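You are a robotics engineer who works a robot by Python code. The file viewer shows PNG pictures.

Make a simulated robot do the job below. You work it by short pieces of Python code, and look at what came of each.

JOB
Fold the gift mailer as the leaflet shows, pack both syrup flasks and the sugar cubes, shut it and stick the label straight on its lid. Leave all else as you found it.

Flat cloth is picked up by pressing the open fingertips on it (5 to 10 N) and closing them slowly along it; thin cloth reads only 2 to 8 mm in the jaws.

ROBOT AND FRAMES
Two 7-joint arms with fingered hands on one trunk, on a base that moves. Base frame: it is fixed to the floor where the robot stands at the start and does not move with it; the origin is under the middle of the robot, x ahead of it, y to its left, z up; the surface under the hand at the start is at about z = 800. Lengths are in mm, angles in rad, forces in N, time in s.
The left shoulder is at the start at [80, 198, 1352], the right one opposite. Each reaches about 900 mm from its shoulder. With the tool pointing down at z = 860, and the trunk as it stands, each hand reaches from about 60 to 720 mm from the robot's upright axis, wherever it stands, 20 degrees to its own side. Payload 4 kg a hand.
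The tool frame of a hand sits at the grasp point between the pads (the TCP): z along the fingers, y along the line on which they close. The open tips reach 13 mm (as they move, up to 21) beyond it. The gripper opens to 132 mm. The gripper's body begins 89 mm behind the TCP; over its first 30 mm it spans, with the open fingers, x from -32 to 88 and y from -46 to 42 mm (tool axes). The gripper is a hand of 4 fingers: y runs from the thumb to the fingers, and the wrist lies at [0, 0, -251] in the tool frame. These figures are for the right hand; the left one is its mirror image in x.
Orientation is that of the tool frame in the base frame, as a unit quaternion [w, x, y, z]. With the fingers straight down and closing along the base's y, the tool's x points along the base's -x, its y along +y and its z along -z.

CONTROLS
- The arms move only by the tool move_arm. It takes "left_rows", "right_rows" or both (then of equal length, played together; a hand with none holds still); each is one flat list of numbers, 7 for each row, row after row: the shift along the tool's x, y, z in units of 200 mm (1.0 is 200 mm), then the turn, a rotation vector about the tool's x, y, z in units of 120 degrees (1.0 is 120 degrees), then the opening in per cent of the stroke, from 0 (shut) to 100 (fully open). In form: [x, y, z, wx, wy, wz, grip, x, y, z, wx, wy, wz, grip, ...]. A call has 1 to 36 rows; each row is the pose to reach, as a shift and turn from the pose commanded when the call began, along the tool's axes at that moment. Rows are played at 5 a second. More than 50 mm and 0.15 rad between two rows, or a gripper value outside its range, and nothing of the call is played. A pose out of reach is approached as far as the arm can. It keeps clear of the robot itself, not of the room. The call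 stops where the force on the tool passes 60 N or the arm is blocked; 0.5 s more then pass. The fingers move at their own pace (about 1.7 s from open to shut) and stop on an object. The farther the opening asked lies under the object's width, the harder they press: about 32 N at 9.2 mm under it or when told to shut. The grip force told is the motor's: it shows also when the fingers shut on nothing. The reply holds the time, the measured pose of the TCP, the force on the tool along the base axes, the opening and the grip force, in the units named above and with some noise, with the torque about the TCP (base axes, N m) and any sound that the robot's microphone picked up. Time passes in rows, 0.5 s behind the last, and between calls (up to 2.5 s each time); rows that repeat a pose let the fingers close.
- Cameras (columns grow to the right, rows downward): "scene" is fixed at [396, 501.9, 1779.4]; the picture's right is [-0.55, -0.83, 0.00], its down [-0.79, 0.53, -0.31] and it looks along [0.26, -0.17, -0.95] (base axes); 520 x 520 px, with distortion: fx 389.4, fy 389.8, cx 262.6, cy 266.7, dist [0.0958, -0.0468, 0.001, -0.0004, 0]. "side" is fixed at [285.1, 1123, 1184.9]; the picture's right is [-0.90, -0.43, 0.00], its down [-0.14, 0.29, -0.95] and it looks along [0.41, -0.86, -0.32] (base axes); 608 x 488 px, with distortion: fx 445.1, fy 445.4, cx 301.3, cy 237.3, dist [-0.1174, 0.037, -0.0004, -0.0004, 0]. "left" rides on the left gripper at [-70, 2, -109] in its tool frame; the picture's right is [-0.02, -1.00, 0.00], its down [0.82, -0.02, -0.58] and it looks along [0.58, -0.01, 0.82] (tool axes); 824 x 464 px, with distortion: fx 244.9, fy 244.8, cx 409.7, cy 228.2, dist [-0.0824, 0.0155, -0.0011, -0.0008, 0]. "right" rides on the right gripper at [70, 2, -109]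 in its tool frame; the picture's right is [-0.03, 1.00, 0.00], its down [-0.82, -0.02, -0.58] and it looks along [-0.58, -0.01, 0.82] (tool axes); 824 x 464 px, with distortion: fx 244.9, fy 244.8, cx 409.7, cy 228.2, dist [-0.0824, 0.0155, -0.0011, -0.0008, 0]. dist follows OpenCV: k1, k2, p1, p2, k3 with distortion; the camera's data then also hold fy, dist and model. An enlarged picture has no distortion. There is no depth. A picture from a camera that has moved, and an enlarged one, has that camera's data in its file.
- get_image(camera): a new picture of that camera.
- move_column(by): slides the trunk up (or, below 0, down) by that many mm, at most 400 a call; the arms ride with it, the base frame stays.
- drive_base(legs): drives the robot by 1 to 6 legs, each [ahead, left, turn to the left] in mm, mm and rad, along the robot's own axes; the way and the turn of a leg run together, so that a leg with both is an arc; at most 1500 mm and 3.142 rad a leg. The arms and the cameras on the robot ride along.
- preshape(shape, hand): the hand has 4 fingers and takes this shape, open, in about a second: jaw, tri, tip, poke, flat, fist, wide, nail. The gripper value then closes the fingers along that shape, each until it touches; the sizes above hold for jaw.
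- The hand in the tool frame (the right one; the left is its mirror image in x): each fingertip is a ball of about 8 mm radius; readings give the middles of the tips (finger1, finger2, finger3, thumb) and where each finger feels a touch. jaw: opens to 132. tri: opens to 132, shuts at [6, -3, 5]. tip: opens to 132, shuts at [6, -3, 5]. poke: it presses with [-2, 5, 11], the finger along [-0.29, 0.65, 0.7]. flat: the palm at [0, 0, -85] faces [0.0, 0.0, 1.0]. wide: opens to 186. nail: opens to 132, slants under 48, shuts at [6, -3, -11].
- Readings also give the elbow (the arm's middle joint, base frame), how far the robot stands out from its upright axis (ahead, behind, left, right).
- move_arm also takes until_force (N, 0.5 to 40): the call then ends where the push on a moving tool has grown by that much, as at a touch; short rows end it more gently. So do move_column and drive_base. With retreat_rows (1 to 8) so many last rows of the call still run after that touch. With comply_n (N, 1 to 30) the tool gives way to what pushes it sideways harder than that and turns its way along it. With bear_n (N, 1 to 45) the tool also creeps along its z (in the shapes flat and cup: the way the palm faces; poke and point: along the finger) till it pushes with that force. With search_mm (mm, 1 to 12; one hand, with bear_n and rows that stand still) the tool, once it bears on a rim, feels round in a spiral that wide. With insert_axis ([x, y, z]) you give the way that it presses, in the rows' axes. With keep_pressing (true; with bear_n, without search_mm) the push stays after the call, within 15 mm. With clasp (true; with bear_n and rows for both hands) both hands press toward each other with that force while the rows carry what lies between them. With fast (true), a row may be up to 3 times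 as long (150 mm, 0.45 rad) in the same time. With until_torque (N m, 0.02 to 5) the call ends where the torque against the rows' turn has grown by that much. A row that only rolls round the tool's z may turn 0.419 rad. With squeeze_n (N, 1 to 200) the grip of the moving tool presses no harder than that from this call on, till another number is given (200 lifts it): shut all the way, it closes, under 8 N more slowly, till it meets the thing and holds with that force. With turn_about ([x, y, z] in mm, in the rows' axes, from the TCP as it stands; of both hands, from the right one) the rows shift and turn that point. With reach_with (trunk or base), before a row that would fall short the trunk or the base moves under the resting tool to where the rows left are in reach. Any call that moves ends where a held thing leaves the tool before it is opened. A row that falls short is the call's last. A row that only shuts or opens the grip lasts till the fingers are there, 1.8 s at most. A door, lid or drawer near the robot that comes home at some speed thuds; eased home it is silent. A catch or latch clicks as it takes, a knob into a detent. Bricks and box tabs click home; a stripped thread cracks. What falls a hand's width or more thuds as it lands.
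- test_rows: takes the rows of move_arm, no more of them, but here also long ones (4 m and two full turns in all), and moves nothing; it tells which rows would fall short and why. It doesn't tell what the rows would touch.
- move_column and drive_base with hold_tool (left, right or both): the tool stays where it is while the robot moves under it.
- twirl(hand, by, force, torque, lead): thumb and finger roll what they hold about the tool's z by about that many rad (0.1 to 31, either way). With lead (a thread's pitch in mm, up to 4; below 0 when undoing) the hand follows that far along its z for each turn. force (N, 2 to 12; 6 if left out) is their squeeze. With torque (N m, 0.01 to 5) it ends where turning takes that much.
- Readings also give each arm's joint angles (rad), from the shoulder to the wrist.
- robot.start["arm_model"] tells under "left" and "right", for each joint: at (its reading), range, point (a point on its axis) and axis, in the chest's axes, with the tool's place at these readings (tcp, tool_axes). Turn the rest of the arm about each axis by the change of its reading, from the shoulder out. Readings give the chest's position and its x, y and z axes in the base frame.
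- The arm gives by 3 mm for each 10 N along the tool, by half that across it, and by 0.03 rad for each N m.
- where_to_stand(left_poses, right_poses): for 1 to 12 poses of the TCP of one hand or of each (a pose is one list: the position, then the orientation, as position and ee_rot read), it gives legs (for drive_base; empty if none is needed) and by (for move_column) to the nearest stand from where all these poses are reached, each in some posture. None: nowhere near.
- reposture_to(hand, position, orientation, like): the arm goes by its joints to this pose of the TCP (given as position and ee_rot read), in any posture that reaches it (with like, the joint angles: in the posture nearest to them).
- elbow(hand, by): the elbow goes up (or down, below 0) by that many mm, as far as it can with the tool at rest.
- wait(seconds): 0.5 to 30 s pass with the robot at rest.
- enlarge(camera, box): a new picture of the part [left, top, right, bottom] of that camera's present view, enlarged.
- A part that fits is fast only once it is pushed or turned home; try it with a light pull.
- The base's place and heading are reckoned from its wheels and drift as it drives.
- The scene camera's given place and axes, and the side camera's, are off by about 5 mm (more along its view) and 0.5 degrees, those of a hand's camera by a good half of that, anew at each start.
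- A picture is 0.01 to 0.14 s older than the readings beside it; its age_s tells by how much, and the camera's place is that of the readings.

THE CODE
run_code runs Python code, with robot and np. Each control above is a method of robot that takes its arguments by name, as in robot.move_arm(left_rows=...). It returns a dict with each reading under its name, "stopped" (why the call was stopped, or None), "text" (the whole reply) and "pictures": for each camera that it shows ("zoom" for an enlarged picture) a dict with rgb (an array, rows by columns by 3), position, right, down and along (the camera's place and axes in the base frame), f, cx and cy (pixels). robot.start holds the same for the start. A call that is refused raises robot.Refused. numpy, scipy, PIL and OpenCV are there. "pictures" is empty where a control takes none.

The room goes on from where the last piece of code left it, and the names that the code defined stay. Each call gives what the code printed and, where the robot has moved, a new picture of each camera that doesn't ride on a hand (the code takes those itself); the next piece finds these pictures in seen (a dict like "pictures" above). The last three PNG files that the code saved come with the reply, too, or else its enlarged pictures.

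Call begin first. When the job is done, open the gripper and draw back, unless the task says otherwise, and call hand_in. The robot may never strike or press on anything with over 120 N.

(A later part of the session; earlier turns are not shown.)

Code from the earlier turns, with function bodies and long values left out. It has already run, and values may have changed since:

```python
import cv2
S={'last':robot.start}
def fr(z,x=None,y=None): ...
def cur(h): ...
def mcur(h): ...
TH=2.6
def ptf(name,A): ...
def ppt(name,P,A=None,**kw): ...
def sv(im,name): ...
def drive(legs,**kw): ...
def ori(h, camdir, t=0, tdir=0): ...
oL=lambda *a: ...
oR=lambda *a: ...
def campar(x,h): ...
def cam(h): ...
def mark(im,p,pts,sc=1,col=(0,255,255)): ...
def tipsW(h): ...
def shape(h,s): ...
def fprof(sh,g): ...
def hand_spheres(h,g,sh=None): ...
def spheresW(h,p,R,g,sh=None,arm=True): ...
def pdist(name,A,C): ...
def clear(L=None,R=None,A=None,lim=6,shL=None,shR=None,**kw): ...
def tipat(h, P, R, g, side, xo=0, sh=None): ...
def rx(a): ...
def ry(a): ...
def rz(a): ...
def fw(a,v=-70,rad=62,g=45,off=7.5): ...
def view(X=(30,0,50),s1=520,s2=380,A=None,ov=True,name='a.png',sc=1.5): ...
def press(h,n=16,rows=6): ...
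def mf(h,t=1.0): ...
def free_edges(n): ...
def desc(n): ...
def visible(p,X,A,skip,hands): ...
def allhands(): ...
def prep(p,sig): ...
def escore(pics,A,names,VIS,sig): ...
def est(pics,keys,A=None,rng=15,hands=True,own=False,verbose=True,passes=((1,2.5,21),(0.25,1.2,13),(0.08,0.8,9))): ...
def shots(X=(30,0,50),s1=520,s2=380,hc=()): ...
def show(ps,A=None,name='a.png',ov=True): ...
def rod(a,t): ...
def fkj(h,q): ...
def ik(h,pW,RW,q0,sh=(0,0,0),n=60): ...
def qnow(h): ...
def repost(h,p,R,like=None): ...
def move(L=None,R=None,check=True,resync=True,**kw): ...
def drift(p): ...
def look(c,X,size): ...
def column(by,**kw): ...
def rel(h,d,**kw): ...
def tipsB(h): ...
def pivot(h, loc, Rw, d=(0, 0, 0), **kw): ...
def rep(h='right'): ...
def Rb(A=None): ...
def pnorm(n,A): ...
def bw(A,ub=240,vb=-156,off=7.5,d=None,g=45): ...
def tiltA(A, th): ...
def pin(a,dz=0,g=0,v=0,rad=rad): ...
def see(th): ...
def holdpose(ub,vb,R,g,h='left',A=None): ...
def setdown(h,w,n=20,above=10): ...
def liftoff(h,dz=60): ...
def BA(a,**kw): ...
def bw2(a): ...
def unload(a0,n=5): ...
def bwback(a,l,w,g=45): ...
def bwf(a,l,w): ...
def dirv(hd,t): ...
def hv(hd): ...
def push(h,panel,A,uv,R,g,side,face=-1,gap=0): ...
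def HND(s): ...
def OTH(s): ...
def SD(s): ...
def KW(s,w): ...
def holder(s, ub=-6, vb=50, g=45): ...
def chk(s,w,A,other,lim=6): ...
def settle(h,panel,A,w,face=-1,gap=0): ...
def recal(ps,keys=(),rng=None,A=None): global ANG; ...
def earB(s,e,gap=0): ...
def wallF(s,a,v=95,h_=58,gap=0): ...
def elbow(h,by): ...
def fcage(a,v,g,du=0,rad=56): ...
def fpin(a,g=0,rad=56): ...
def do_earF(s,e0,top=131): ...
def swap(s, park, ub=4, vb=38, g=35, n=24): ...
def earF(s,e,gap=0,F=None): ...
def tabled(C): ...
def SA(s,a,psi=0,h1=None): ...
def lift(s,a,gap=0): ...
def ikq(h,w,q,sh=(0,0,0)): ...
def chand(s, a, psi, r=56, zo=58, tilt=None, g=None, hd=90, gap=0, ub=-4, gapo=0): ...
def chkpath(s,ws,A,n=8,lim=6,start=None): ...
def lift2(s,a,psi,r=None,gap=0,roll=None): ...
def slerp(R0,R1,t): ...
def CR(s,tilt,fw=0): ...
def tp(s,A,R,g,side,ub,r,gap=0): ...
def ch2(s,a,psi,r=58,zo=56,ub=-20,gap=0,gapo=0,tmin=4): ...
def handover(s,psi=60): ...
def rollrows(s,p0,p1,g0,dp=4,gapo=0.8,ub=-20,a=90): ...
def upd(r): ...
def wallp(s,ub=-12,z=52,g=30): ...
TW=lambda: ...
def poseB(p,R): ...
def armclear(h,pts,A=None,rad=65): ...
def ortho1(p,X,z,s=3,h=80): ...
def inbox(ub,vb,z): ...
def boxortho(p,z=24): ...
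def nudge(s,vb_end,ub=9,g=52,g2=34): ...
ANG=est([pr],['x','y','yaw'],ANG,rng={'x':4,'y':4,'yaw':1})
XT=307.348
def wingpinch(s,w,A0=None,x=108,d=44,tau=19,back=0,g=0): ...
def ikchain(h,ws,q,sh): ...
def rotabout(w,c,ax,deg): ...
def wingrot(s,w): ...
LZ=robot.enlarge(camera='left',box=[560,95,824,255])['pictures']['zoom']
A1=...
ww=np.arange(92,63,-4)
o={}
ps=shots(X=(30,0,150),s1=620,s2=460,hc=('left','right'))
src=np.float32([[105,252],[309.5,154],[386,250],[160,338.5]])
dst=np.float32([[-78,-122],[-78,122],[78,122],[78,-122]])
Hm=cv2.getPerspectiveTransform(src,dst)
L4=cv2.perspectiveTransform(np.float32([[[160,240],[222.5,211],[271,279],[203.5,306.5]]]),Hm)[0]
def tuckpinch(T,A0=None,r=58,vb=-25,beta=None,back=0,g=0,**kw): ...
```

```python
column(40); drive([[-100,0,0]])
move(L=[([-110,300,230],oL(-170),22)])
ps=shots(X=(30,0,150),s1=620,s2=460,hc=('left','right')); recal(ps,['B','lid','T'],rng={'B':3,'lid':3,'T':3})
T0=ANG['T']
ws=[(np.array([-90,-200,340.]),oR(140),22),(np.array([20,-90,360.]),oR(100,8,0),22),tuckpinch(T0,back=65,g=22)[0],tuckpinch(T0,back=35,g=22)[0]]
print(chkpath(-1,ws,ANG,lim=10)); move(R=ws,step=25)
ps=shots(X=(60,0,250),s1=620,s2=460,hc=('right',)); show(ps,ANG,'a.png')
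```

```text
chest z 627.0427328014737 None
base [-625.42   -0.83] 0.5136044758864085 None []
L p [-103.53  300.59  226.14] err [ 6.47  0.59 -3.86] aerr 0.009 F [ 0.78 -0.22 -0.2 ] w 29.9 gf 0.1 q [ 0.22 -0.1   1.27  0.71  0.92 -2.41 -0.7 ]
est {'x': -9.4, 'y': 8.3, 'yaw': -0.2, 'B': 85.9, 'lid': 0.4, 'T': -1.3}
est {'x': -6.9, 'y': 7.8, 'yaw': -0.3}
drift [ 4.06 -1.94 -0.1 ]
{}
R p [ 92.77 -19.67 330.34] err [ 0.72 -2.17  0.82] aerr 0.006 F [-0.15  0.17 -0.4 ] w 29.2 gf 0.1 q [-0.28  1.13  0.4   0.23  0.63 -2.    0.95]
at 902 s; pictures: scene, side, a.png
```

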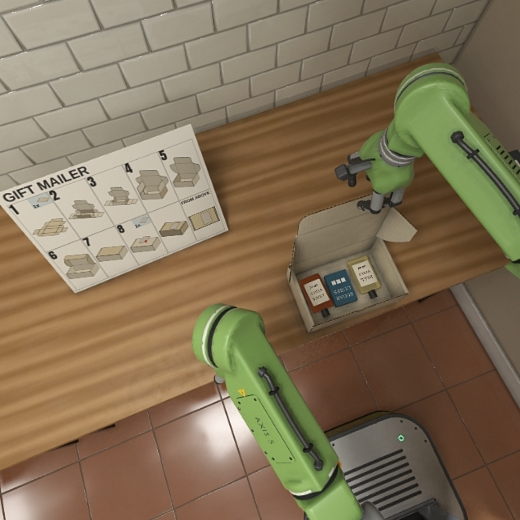

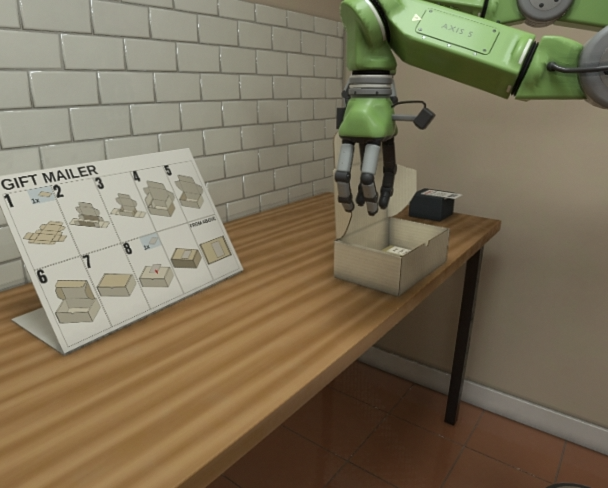

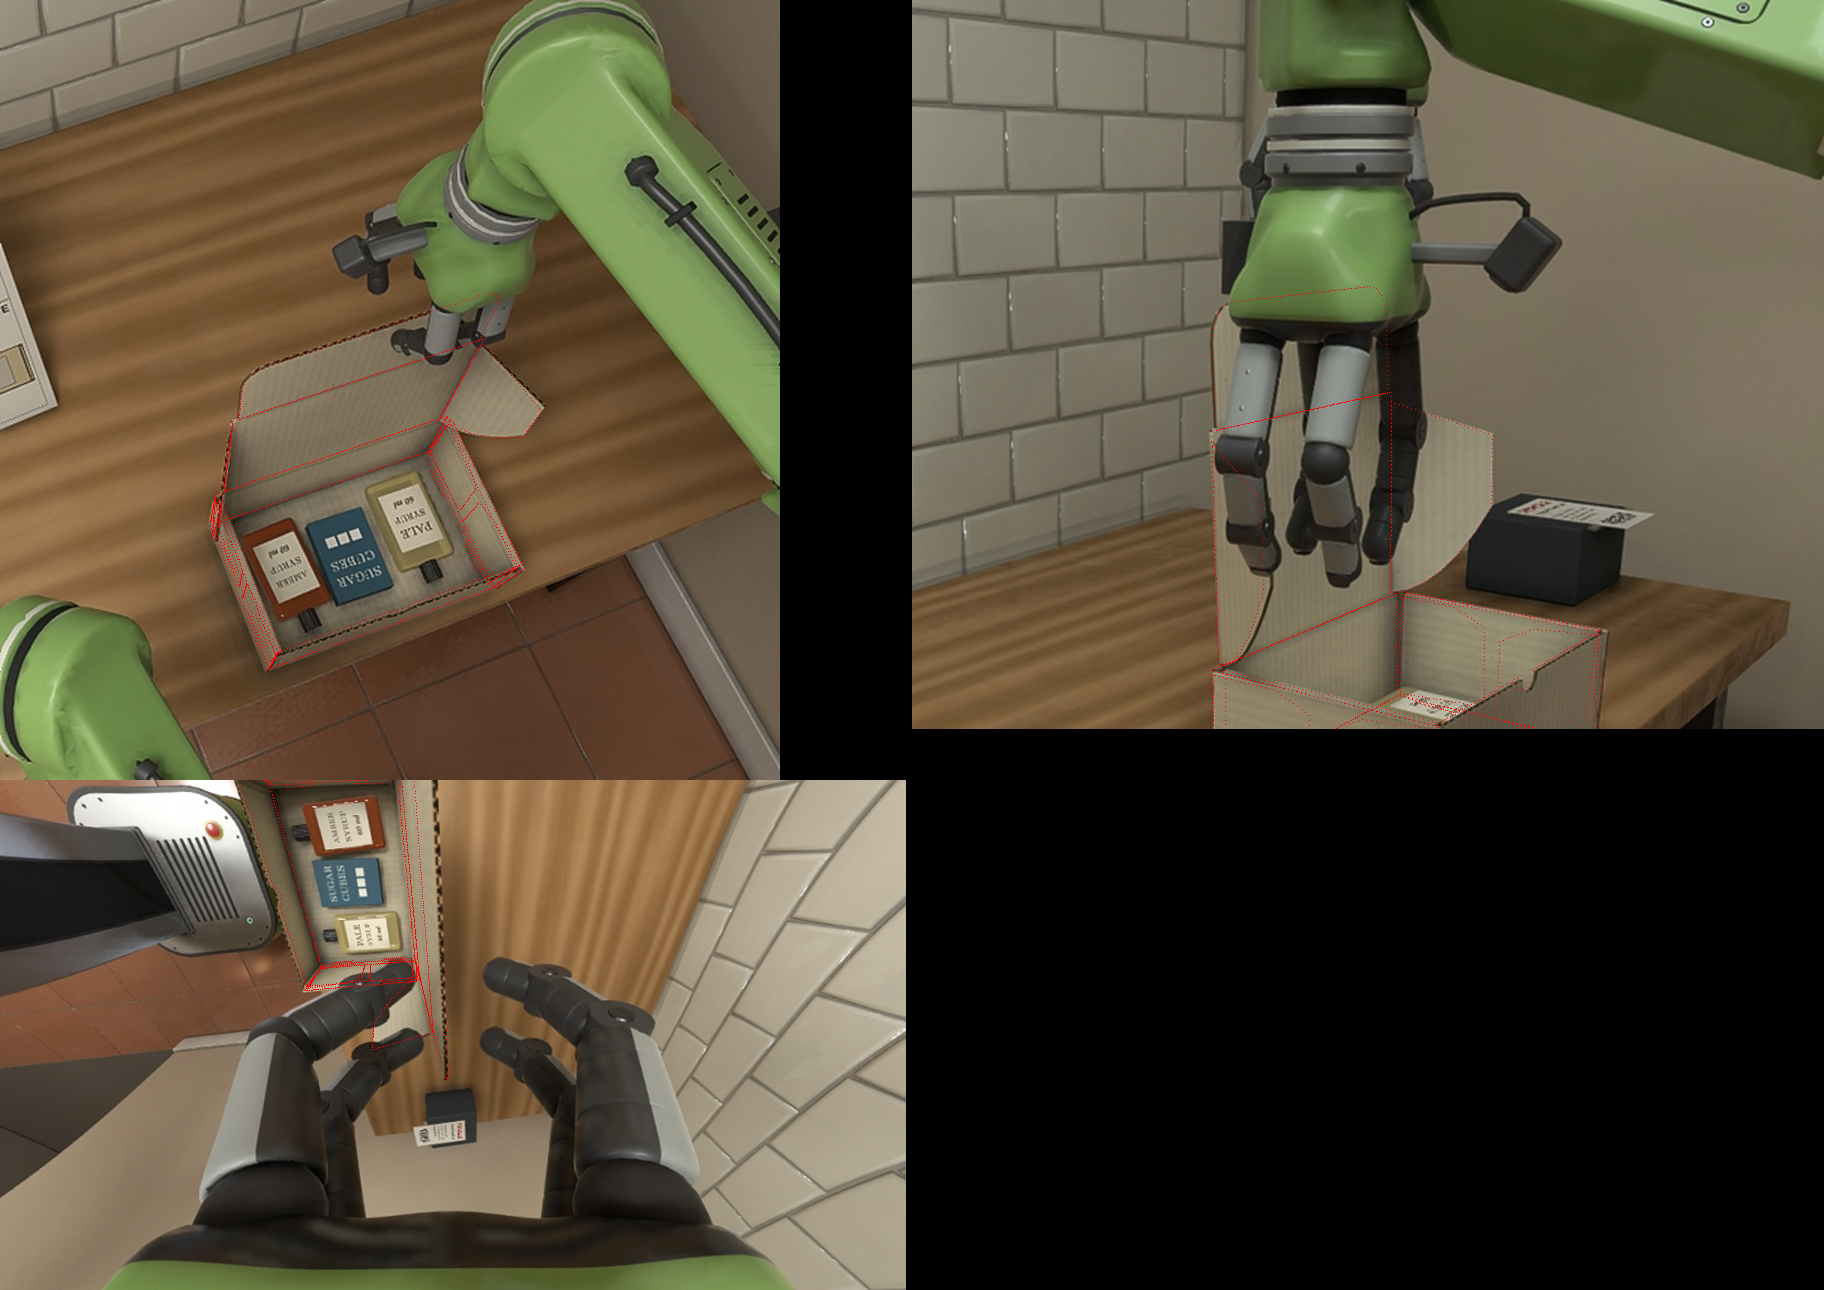

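```python
move(L=[([-170,330,150],oL(-170),22)],step=15)
move(R=[tuckpinch(T0,g=22)[0]],step=8)
move(R=[(None,None,0)],hold=5,squeeze_n=30); print(S['last'].get('right_touch'))
off=cur('right')[0]-tuckpinch(T0)[0][0]; print(off)
def tk(T):
    w,A=tuckpinch(T,B=np.interp(T,[0,30],[ANG['B'],88]),lid=np.interp(T,[0,30],[ANG['lid'],4])); return (w[0]+off*[0,1,1],w[1],None),A
for a,b in ((3,21),(24,42)):
    move(R=[tk(T)[0] for T in np.arange(a,b+.1,3)],resync=False,ang=0.06); print(S['last']['right_torque'])
ps=shots(X=(30,0,180),s1=620,s2=480,hc=('right',)); A1=est(ps,['x','B','lid','T'],tk(38)[1],rng={'x':4,'B':4,'lid':8,'T':14}); show(ps,A1,'a.png')
```

```text
L p [-171.02  328.98  153.24] err [-1.02 -1.02  3.24] aerr 0.005 F [-0.53  0.9  -0.8 ] w 29.9 gf 0.1 q [ 0.33 -0.38  1.27  0.9   0.81 -2.26 -0.92]
R p [ 87.34 -17.32 293.84] err [-1.67  0.18 -0.81] aerr 0.009 F [-0.07 -0.12 -0.1 ] w 29.2 gf 0.0 q [-0.28  1.05  0.41  0.26  0.6  -1.95  0.93]
R p [ 87.78 -17.42 294.54] err [ 0.44 -0.1   0.7 ] aerr 0.010 F [-0.36 -0.19 -0.8 ] w 0.0 gf 29.9 q [-0.28  1.06  0.39  0.25  0.6  -1.94  0.92]
[[18.1, 2.8, 4.0], [-18.4, 2.0, 3.9], [-18.0, -1.6, 3.7], [18.4, -0.8, 4.8]]
[-1.67  0.18 -0.81]
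R p [ 47.59 -14.99 289.44] err [-0.89  2.18 -0.48] aerr 0.011 F [-1.16 -0.29  1.7 ] w 0.4 gf 29.8 q [-0.36  0.26  0.97  0.78  0.43 -1.87  0.92]
[-0.02, 0.18, 0.05]
R p [ 20.09 -15.88 280.74] err [-2.46  1.19  4.21] aerr 0.011 F [-0.99  0.27  6.8 ] w 0.6 gf 30.1 q [-0.43 -0.1   0.98  1.14  0.13 -1.53  0.86]
[-0.02, 0.1, 0.0]
est {'x': -3.3, 'B': 92.1, 'lid': 4.0, 'T': 25.4}
at 913 s; pictures: scene, side, a.png
```

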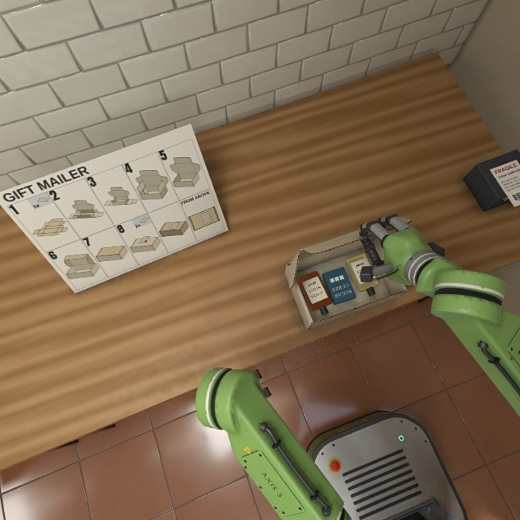

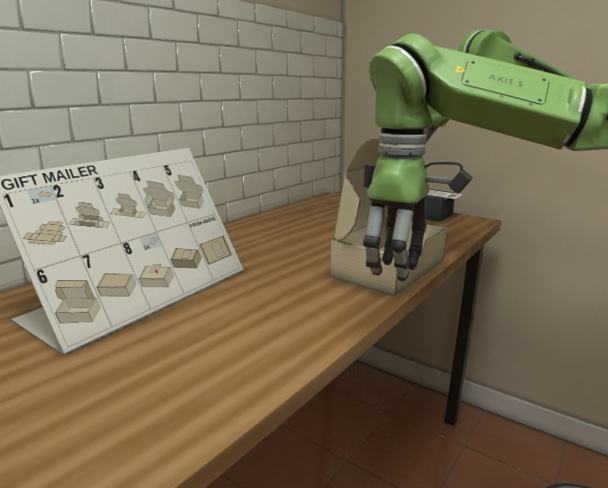

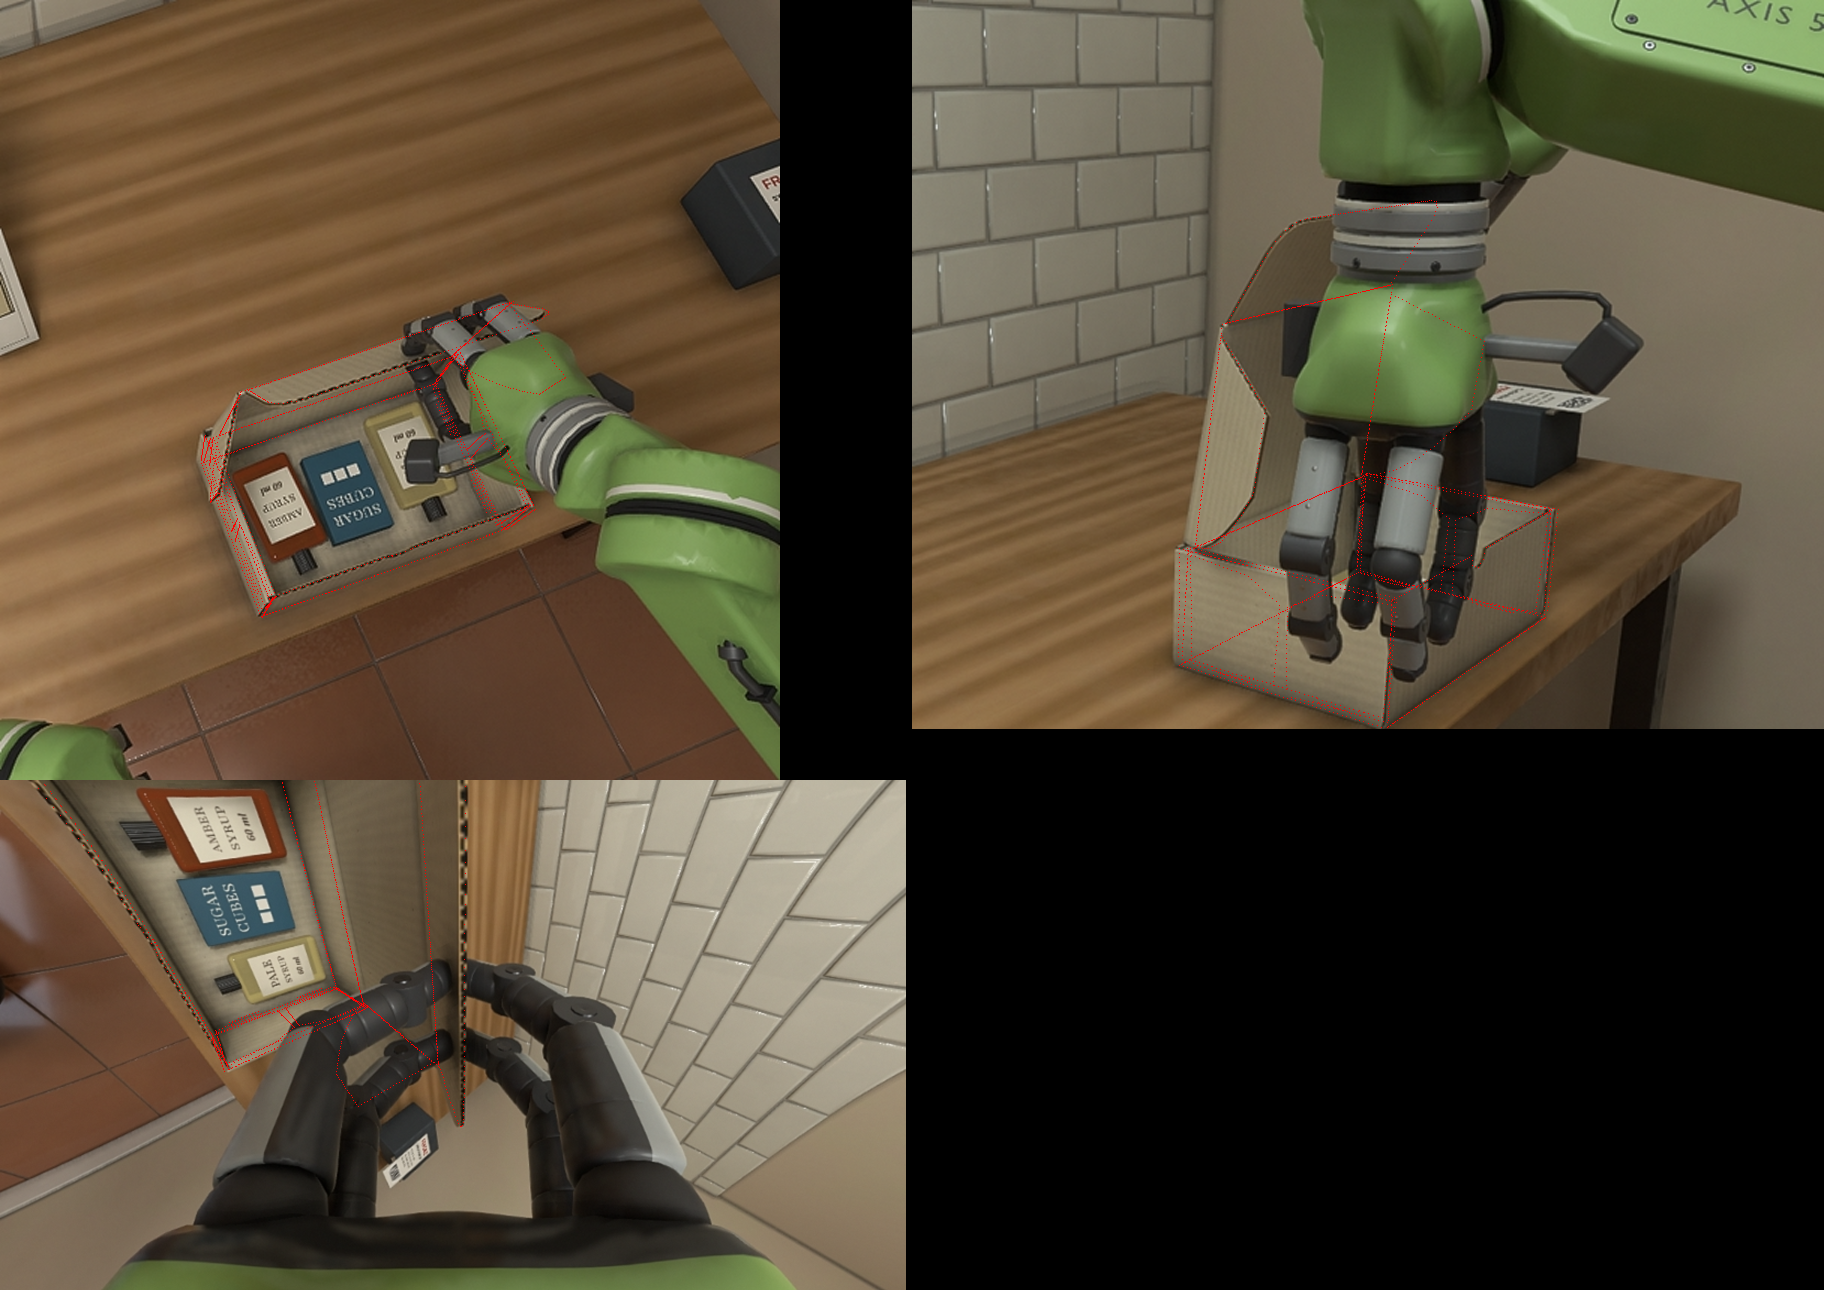

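```python
move(L=[([-90,400,150],oL(-170),22),([0,400,140],oL(-170),22)],step=20)
ps=shots(X=(30,0,160),s1=620,s2=480,hc=('left','right')); A1=est(ps,['x','y','yaw','B','lid','T'],A1,rng={'x':4,'y':3,'yaw':1.5,'B':3,'lid':5,'T':8}); show(ps,A1,'a.png')
def inpanel(nm,A,P): R,t=ptf(nm,A); return R.inv().apply(np.array(P)-t)
p,R=mcur('right'); print(inpanel('T',A1,p+R.apply([0,0,5.5]))-[XT,0,0],mf('right'))
```

```text
L p [ -0.7  399.78 137.74] err [-0.7  -0.22 -2.26] aerr 0.006 F [0.39 0.1  0.7 ] w 29.9 gf 0.0 q [ 0.35  0.72  0.45  0.34  0.57 -1.83 -1.17]
est {'x': -0.2, 'y': 9.4, 'yaw': -0.1, 'B': 92.4, 'lid': 4.0, 'T': 25.7}
[ 55.1  -24.92   3.59] [-1.55  1.67  6.85]
at 917 s; pictures: scene, side, a.png
```

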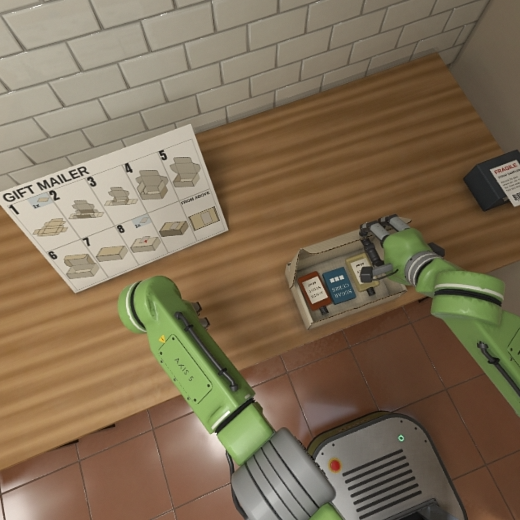

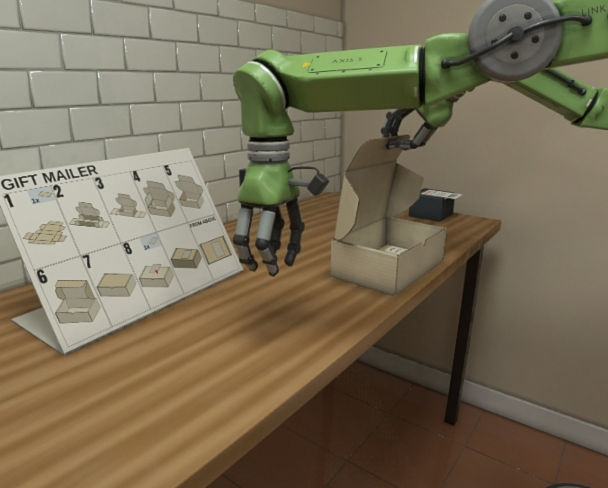

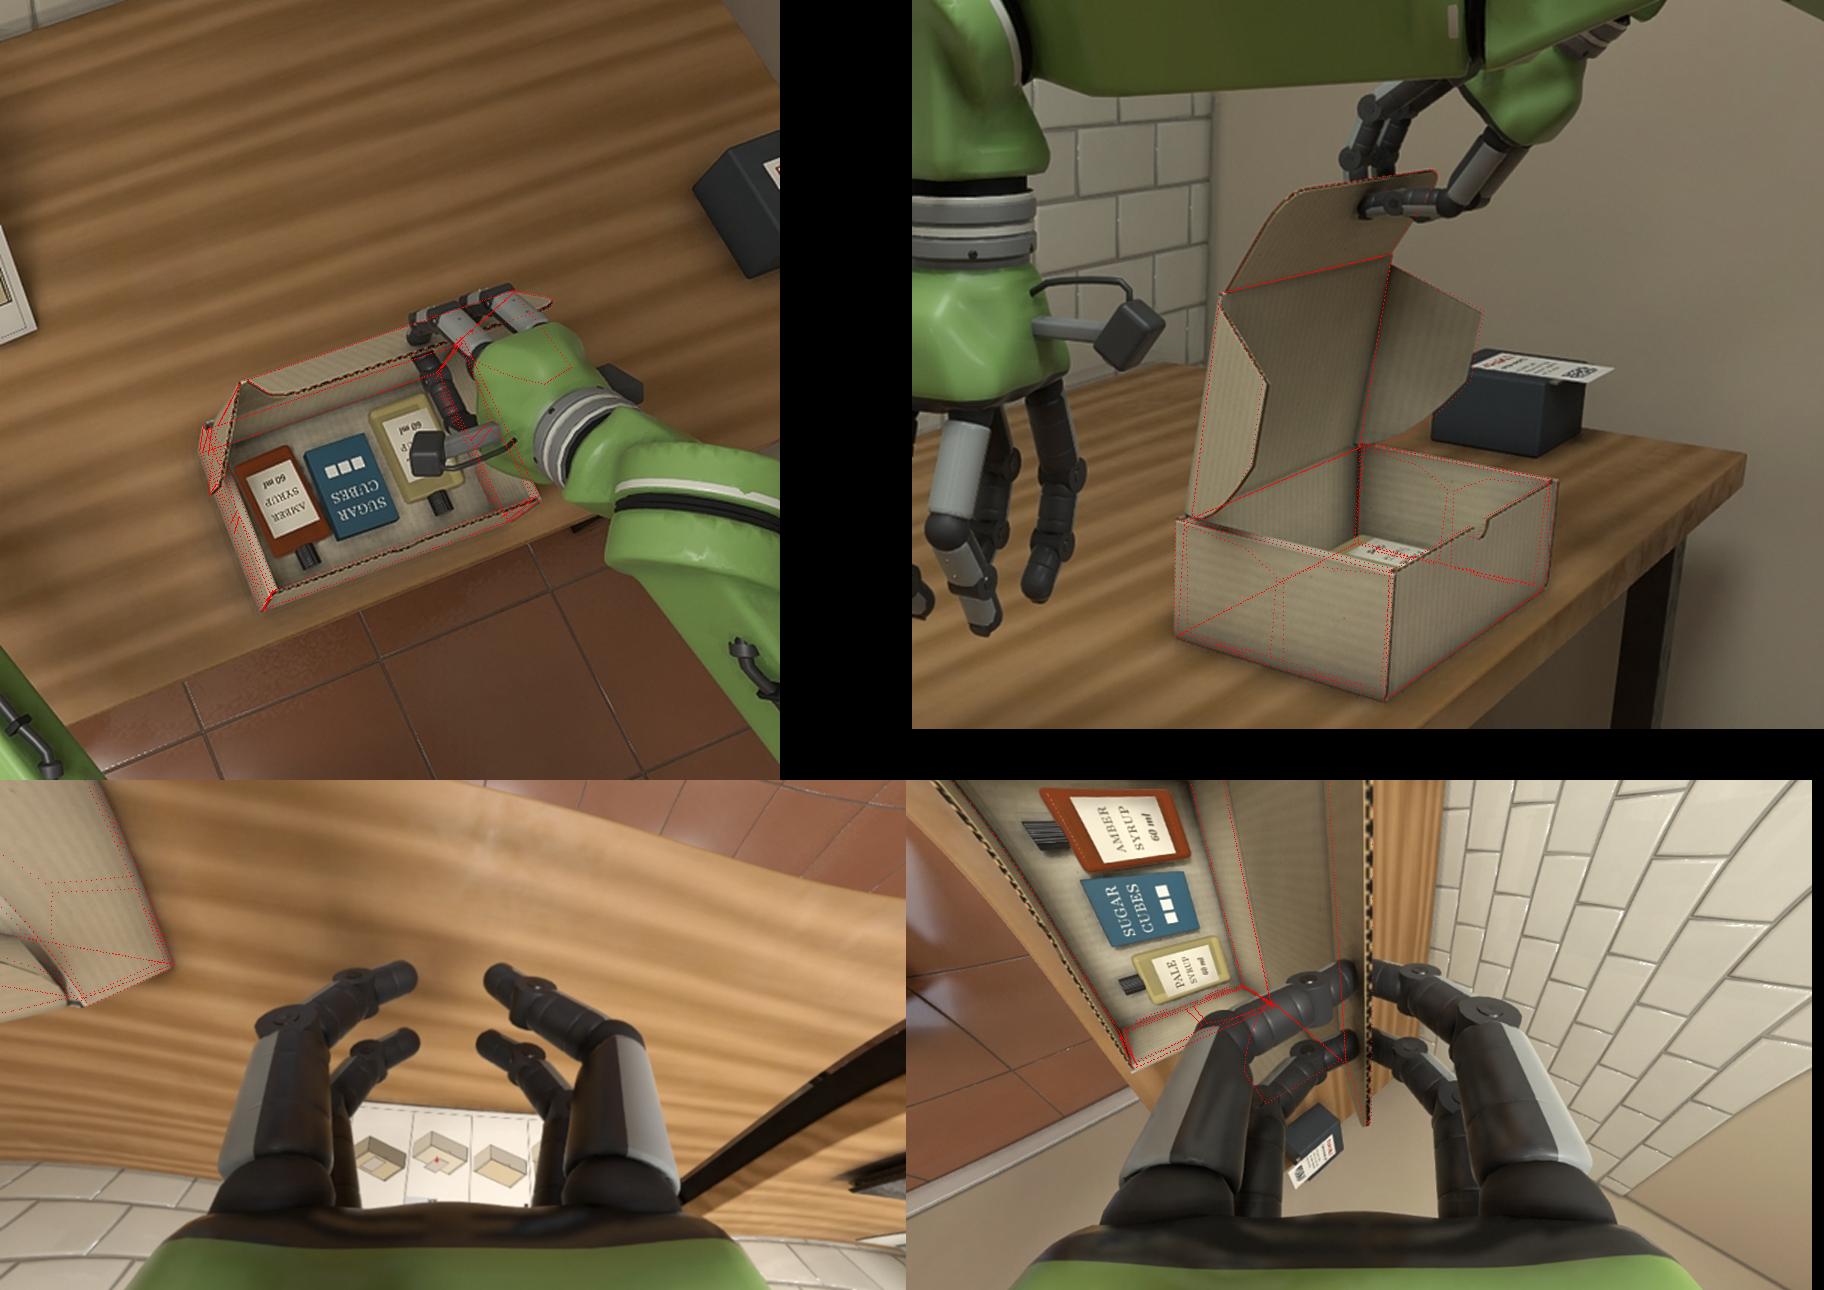

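```python
ANG=dict(A1); RR=55.0
def tk(T,dz=0):
    w,A=tuckpinch(T,r=RR,beta=np.interp(T,[26,60,110],[12,4,-14]),B=91,lid=np.interp(T,[26,60],[5.8,5])); return (w[0]+[0,0,dz],w[1],None),A
print(tk(28)[0][0],cur('right')[0],mcur('right')[0])
for a,b in ((34,52),(55,70)):
    move(R=[tk(T,np.interp(T,[34,70],[-3,-1]))[0] for T in np.arange(a,b+.1,3)],resync=False,ang=0.06); print(S['last']['right_torque'])
ps=shots(X=(30,0,160),s1=620,s2=480,hc=('left','right')); A1=est(ps,['x','y','yaw','B','lid','T'],tk(68)[1],rng={'x':4,'y':3,'yaw':1.5,'B':5,'lid':6,'T':10}); show(ps,A1,'a.png')
p,R=mcur('right'); print(inpanel('T',A1,p+R.apply([0,0,5.5]))-[XT,0,0],mf('right'))
```

```text
[ 22.08 -15.6  279.88] [ 22.55 -17.07 276.53] [ 20.72 -15.52 280.14]
R p [  4.37 -14.86 262.74] err [-2.81  0.71  2.29] aerr 0.002 F [-2.28 -1.19  7.1 ] w 0.4 gf 30.1 q [-0.51 -0.29  0.82  1.35 -0.32 -1.06  0.93]
[-0.09, 0.0, -0.02]
R p [ -0.36 -15.32 247.24] err [-1.    0.23  2.54] aerr 0.005 F [-0.99 -1.38  5.1 ] w 0.0 gf 30.3 q [-0.54 -0.29  0.62  1.38 -0.77 -0.78  1.2 ]
[-0.12, -0.05, -0.04]
est {'x': 0.2, 'y': 9.6, 'yaw': 0.2, 'B': 90.8, 'lid': 5.0, 'T': 67.8}
[ 57.73 -25.     2.89] [-1.47 -0.81  4.77]
at 922 s; pictures: scene, side, a.png
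```

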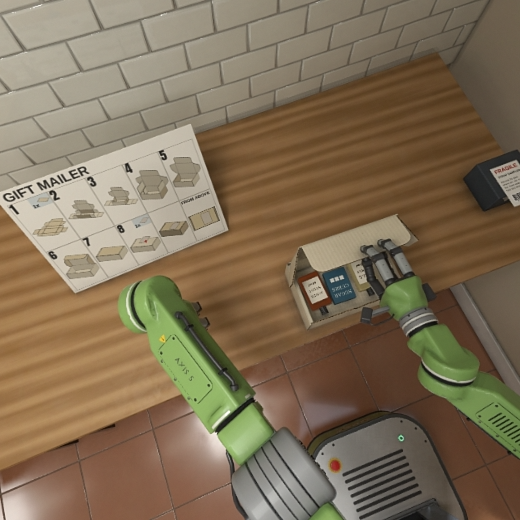

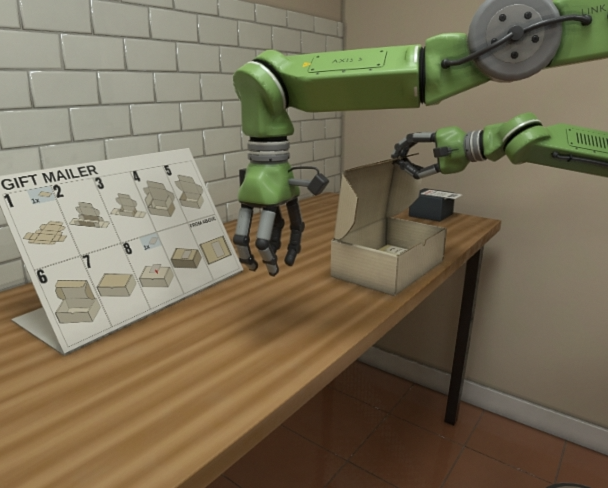

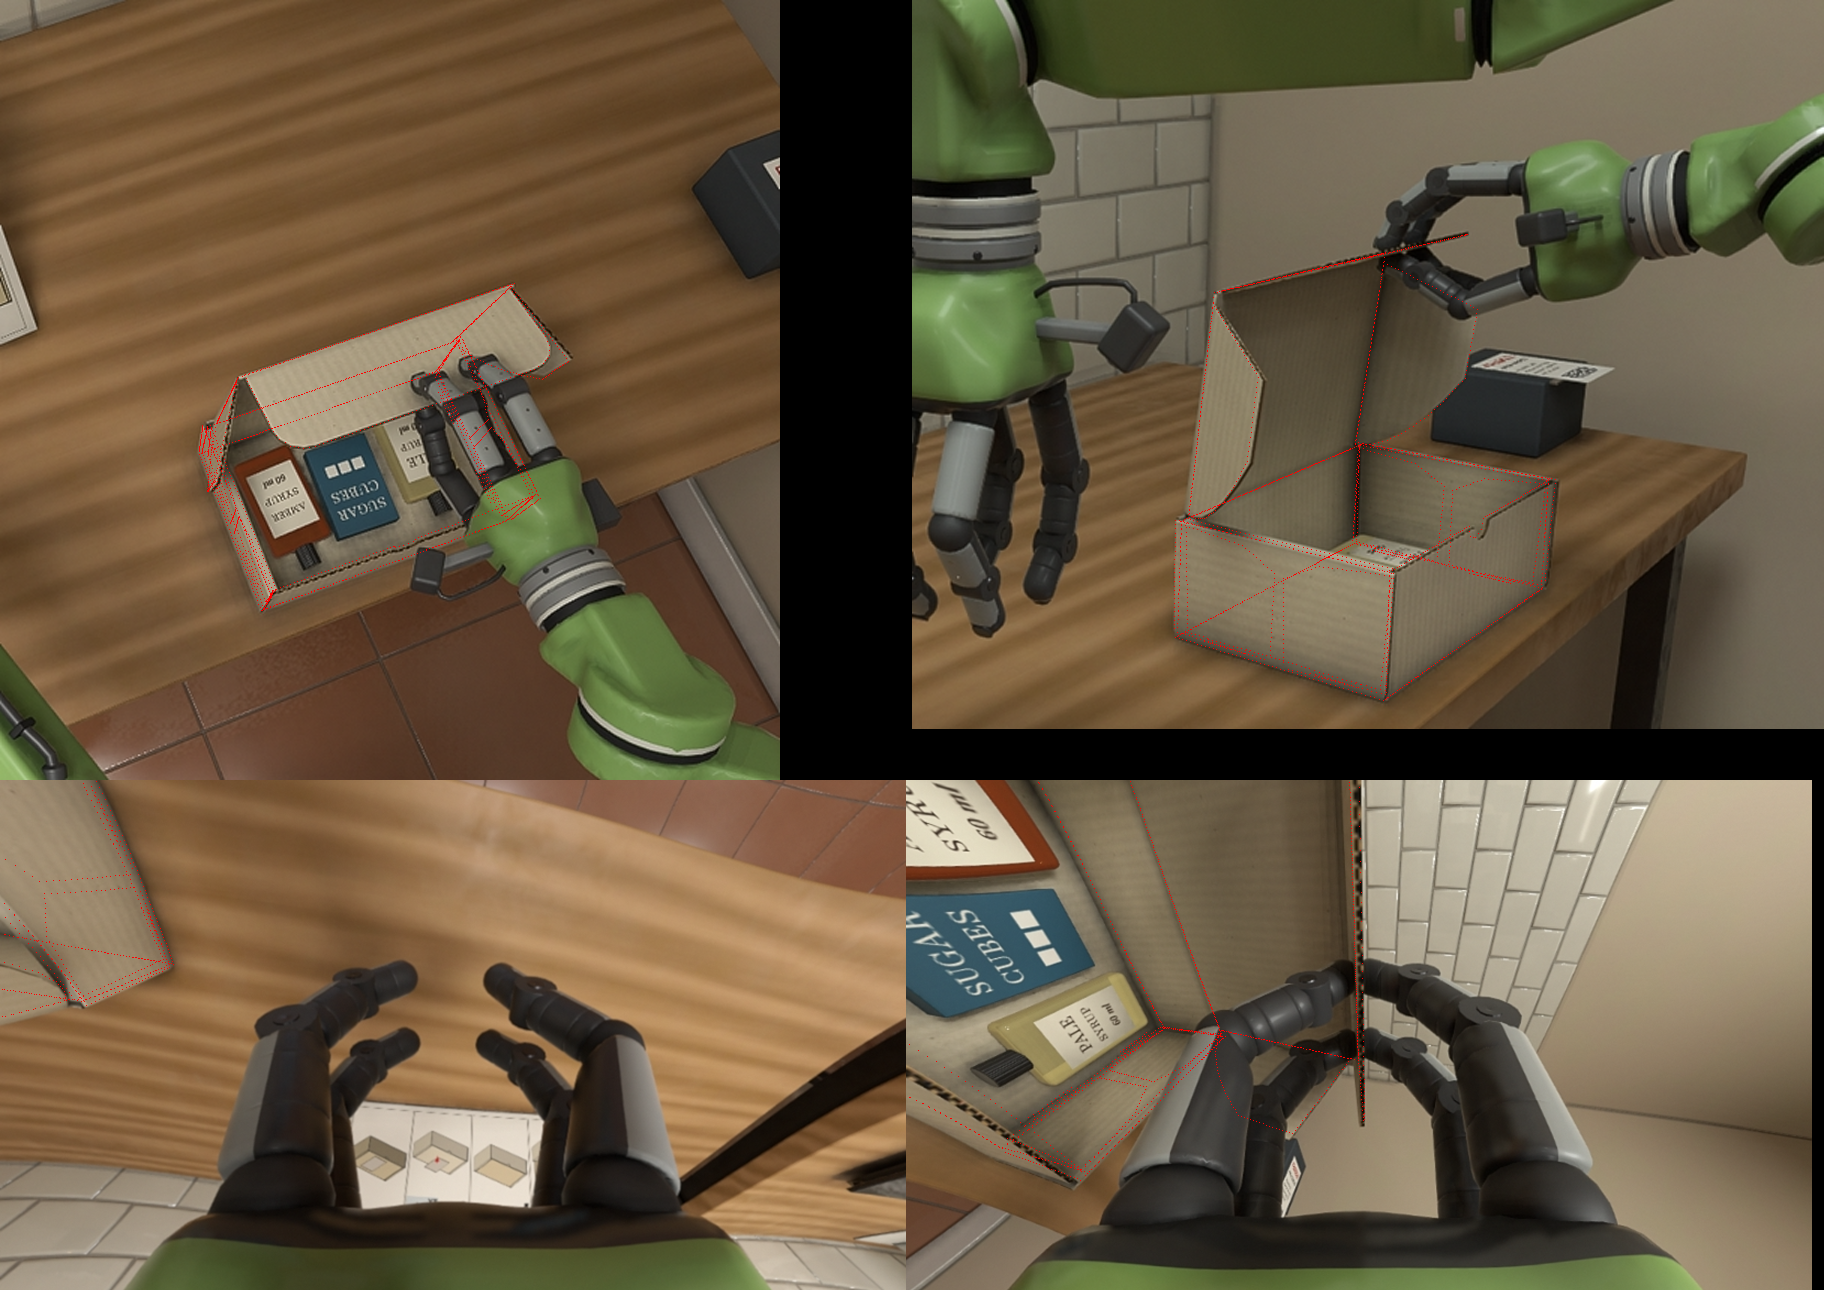

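```python
ANG=dict(A1); RR=56.0
for a,b in ((73,91),(94,112)):
    move(R=[tk(T,-1)[0] for T in np.arange(a,b+.1,3)],resync=False,ang=0.06); print(S['last']['right_torque'])
ps=shots(X=(30,0,160),s1=620,s2=480,hc=('right',)); A1=est(ps,['x','y','yaw','B','lid','T'],tk(110)[1],rng={'x':4,'y':3,'yaw':1.5,'B':5,'lid':6,'T':10}); show(ps,A1,'b.png')
ANG=dict(A1)
ws=[]
for T in np.arange(106,77,-4):
    w,A=tuckpinch(T,r=RR+1,beta=np.interp(T,[78,110],[0,-14]),B=89,lid=np.interp(T,[78,110],[2.5,6])); ws.append((w[0],w[1],None))
move(R=ws,resync=False,ang=0.07); print(S['last']['right_torque'])
move(R=[(None,None,22)],hold=3)
p,R,g=cur('right'); move(R=[(p-R.apply([0,0,50]),R,22)],step=12)
ps=shots(X=(30,0,160),s1=620,s2=480,hc=('left','right')); ANG.update(T=76,B=89,lid=1.5); A1=est(ps,['x','y','yaw','B','lid','T','wL','wR'],ANG,rng={'x':4,'y':3,'yaw':1.5,'B':4,'lid':5,'T':8,'wL':5,'wR':5}); show(ps,A1,'a.png')
```

```text
R p [ -3.17 -16.02 226.34] err [-2.07 -0.65  3.05] aerr 0.001 F [-0.82 -1.65  4.2 ] w 0.0 gf 29.7 q [-0.55 -0.14  0.28  1.38 -1.48 -0.65  1.83]
[-0.12, -0.02, -0.12]
R p [  3.3  -15.13 204.34] err [-1.9   0.23  1.86] aerr 0.006 F [-1.24 -0.41  5.9 ] w 0.0 gf 30.3 q [-0.53  0.11  0.    1.13 -2.12 -0.9   2.61]
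[-0.1, -0.08, -0.12]
est {'x': 0.4, 'y': 9.6, 'yaw': 0.3, 'B': 90.6, 'lid': 5.0, 'T': 109.2}
R p [ 12.3  -15.25 242.14] err [-1.02  0.07 -1.12] aerr 0.012 F [-0.34 -1.53 -0.2 ] w 0.0 gf 30.1 q [-0.53 -0.23  0.55  1.36 -0.87 -0.71  1.26]
[-0.08, 0.13, 0.02]
R p [ 11.62 -13.77 243.34] err [-1.7   1.55  0.08] aerr 0.008 F [ 0.19  0.87 -0.7 ] w 28.4 gf 0.1 q [-0.53 -0.23  0.54  1.36 -0.88 -0.7   1.26]
R p [-35.92 -16.99 252.44] err [-0.08 -1.41  0.07] aerr 0.008 F [-0.07 -0.53  0.  ] w 28.4 gf 0.0 q [-0.6  -0.37  0.58  1.51 -0.87 -0.8   1.29]
est {'x': -0.5, 'y': 10.3, 'yaw': -0.0, 'B': 87.6, 'lid': 1.1, 'T': 72.3, 'wL': 62.8, 'wR': 65.2}
at 932 s; pictures: scene, side, b.png, a.png
```

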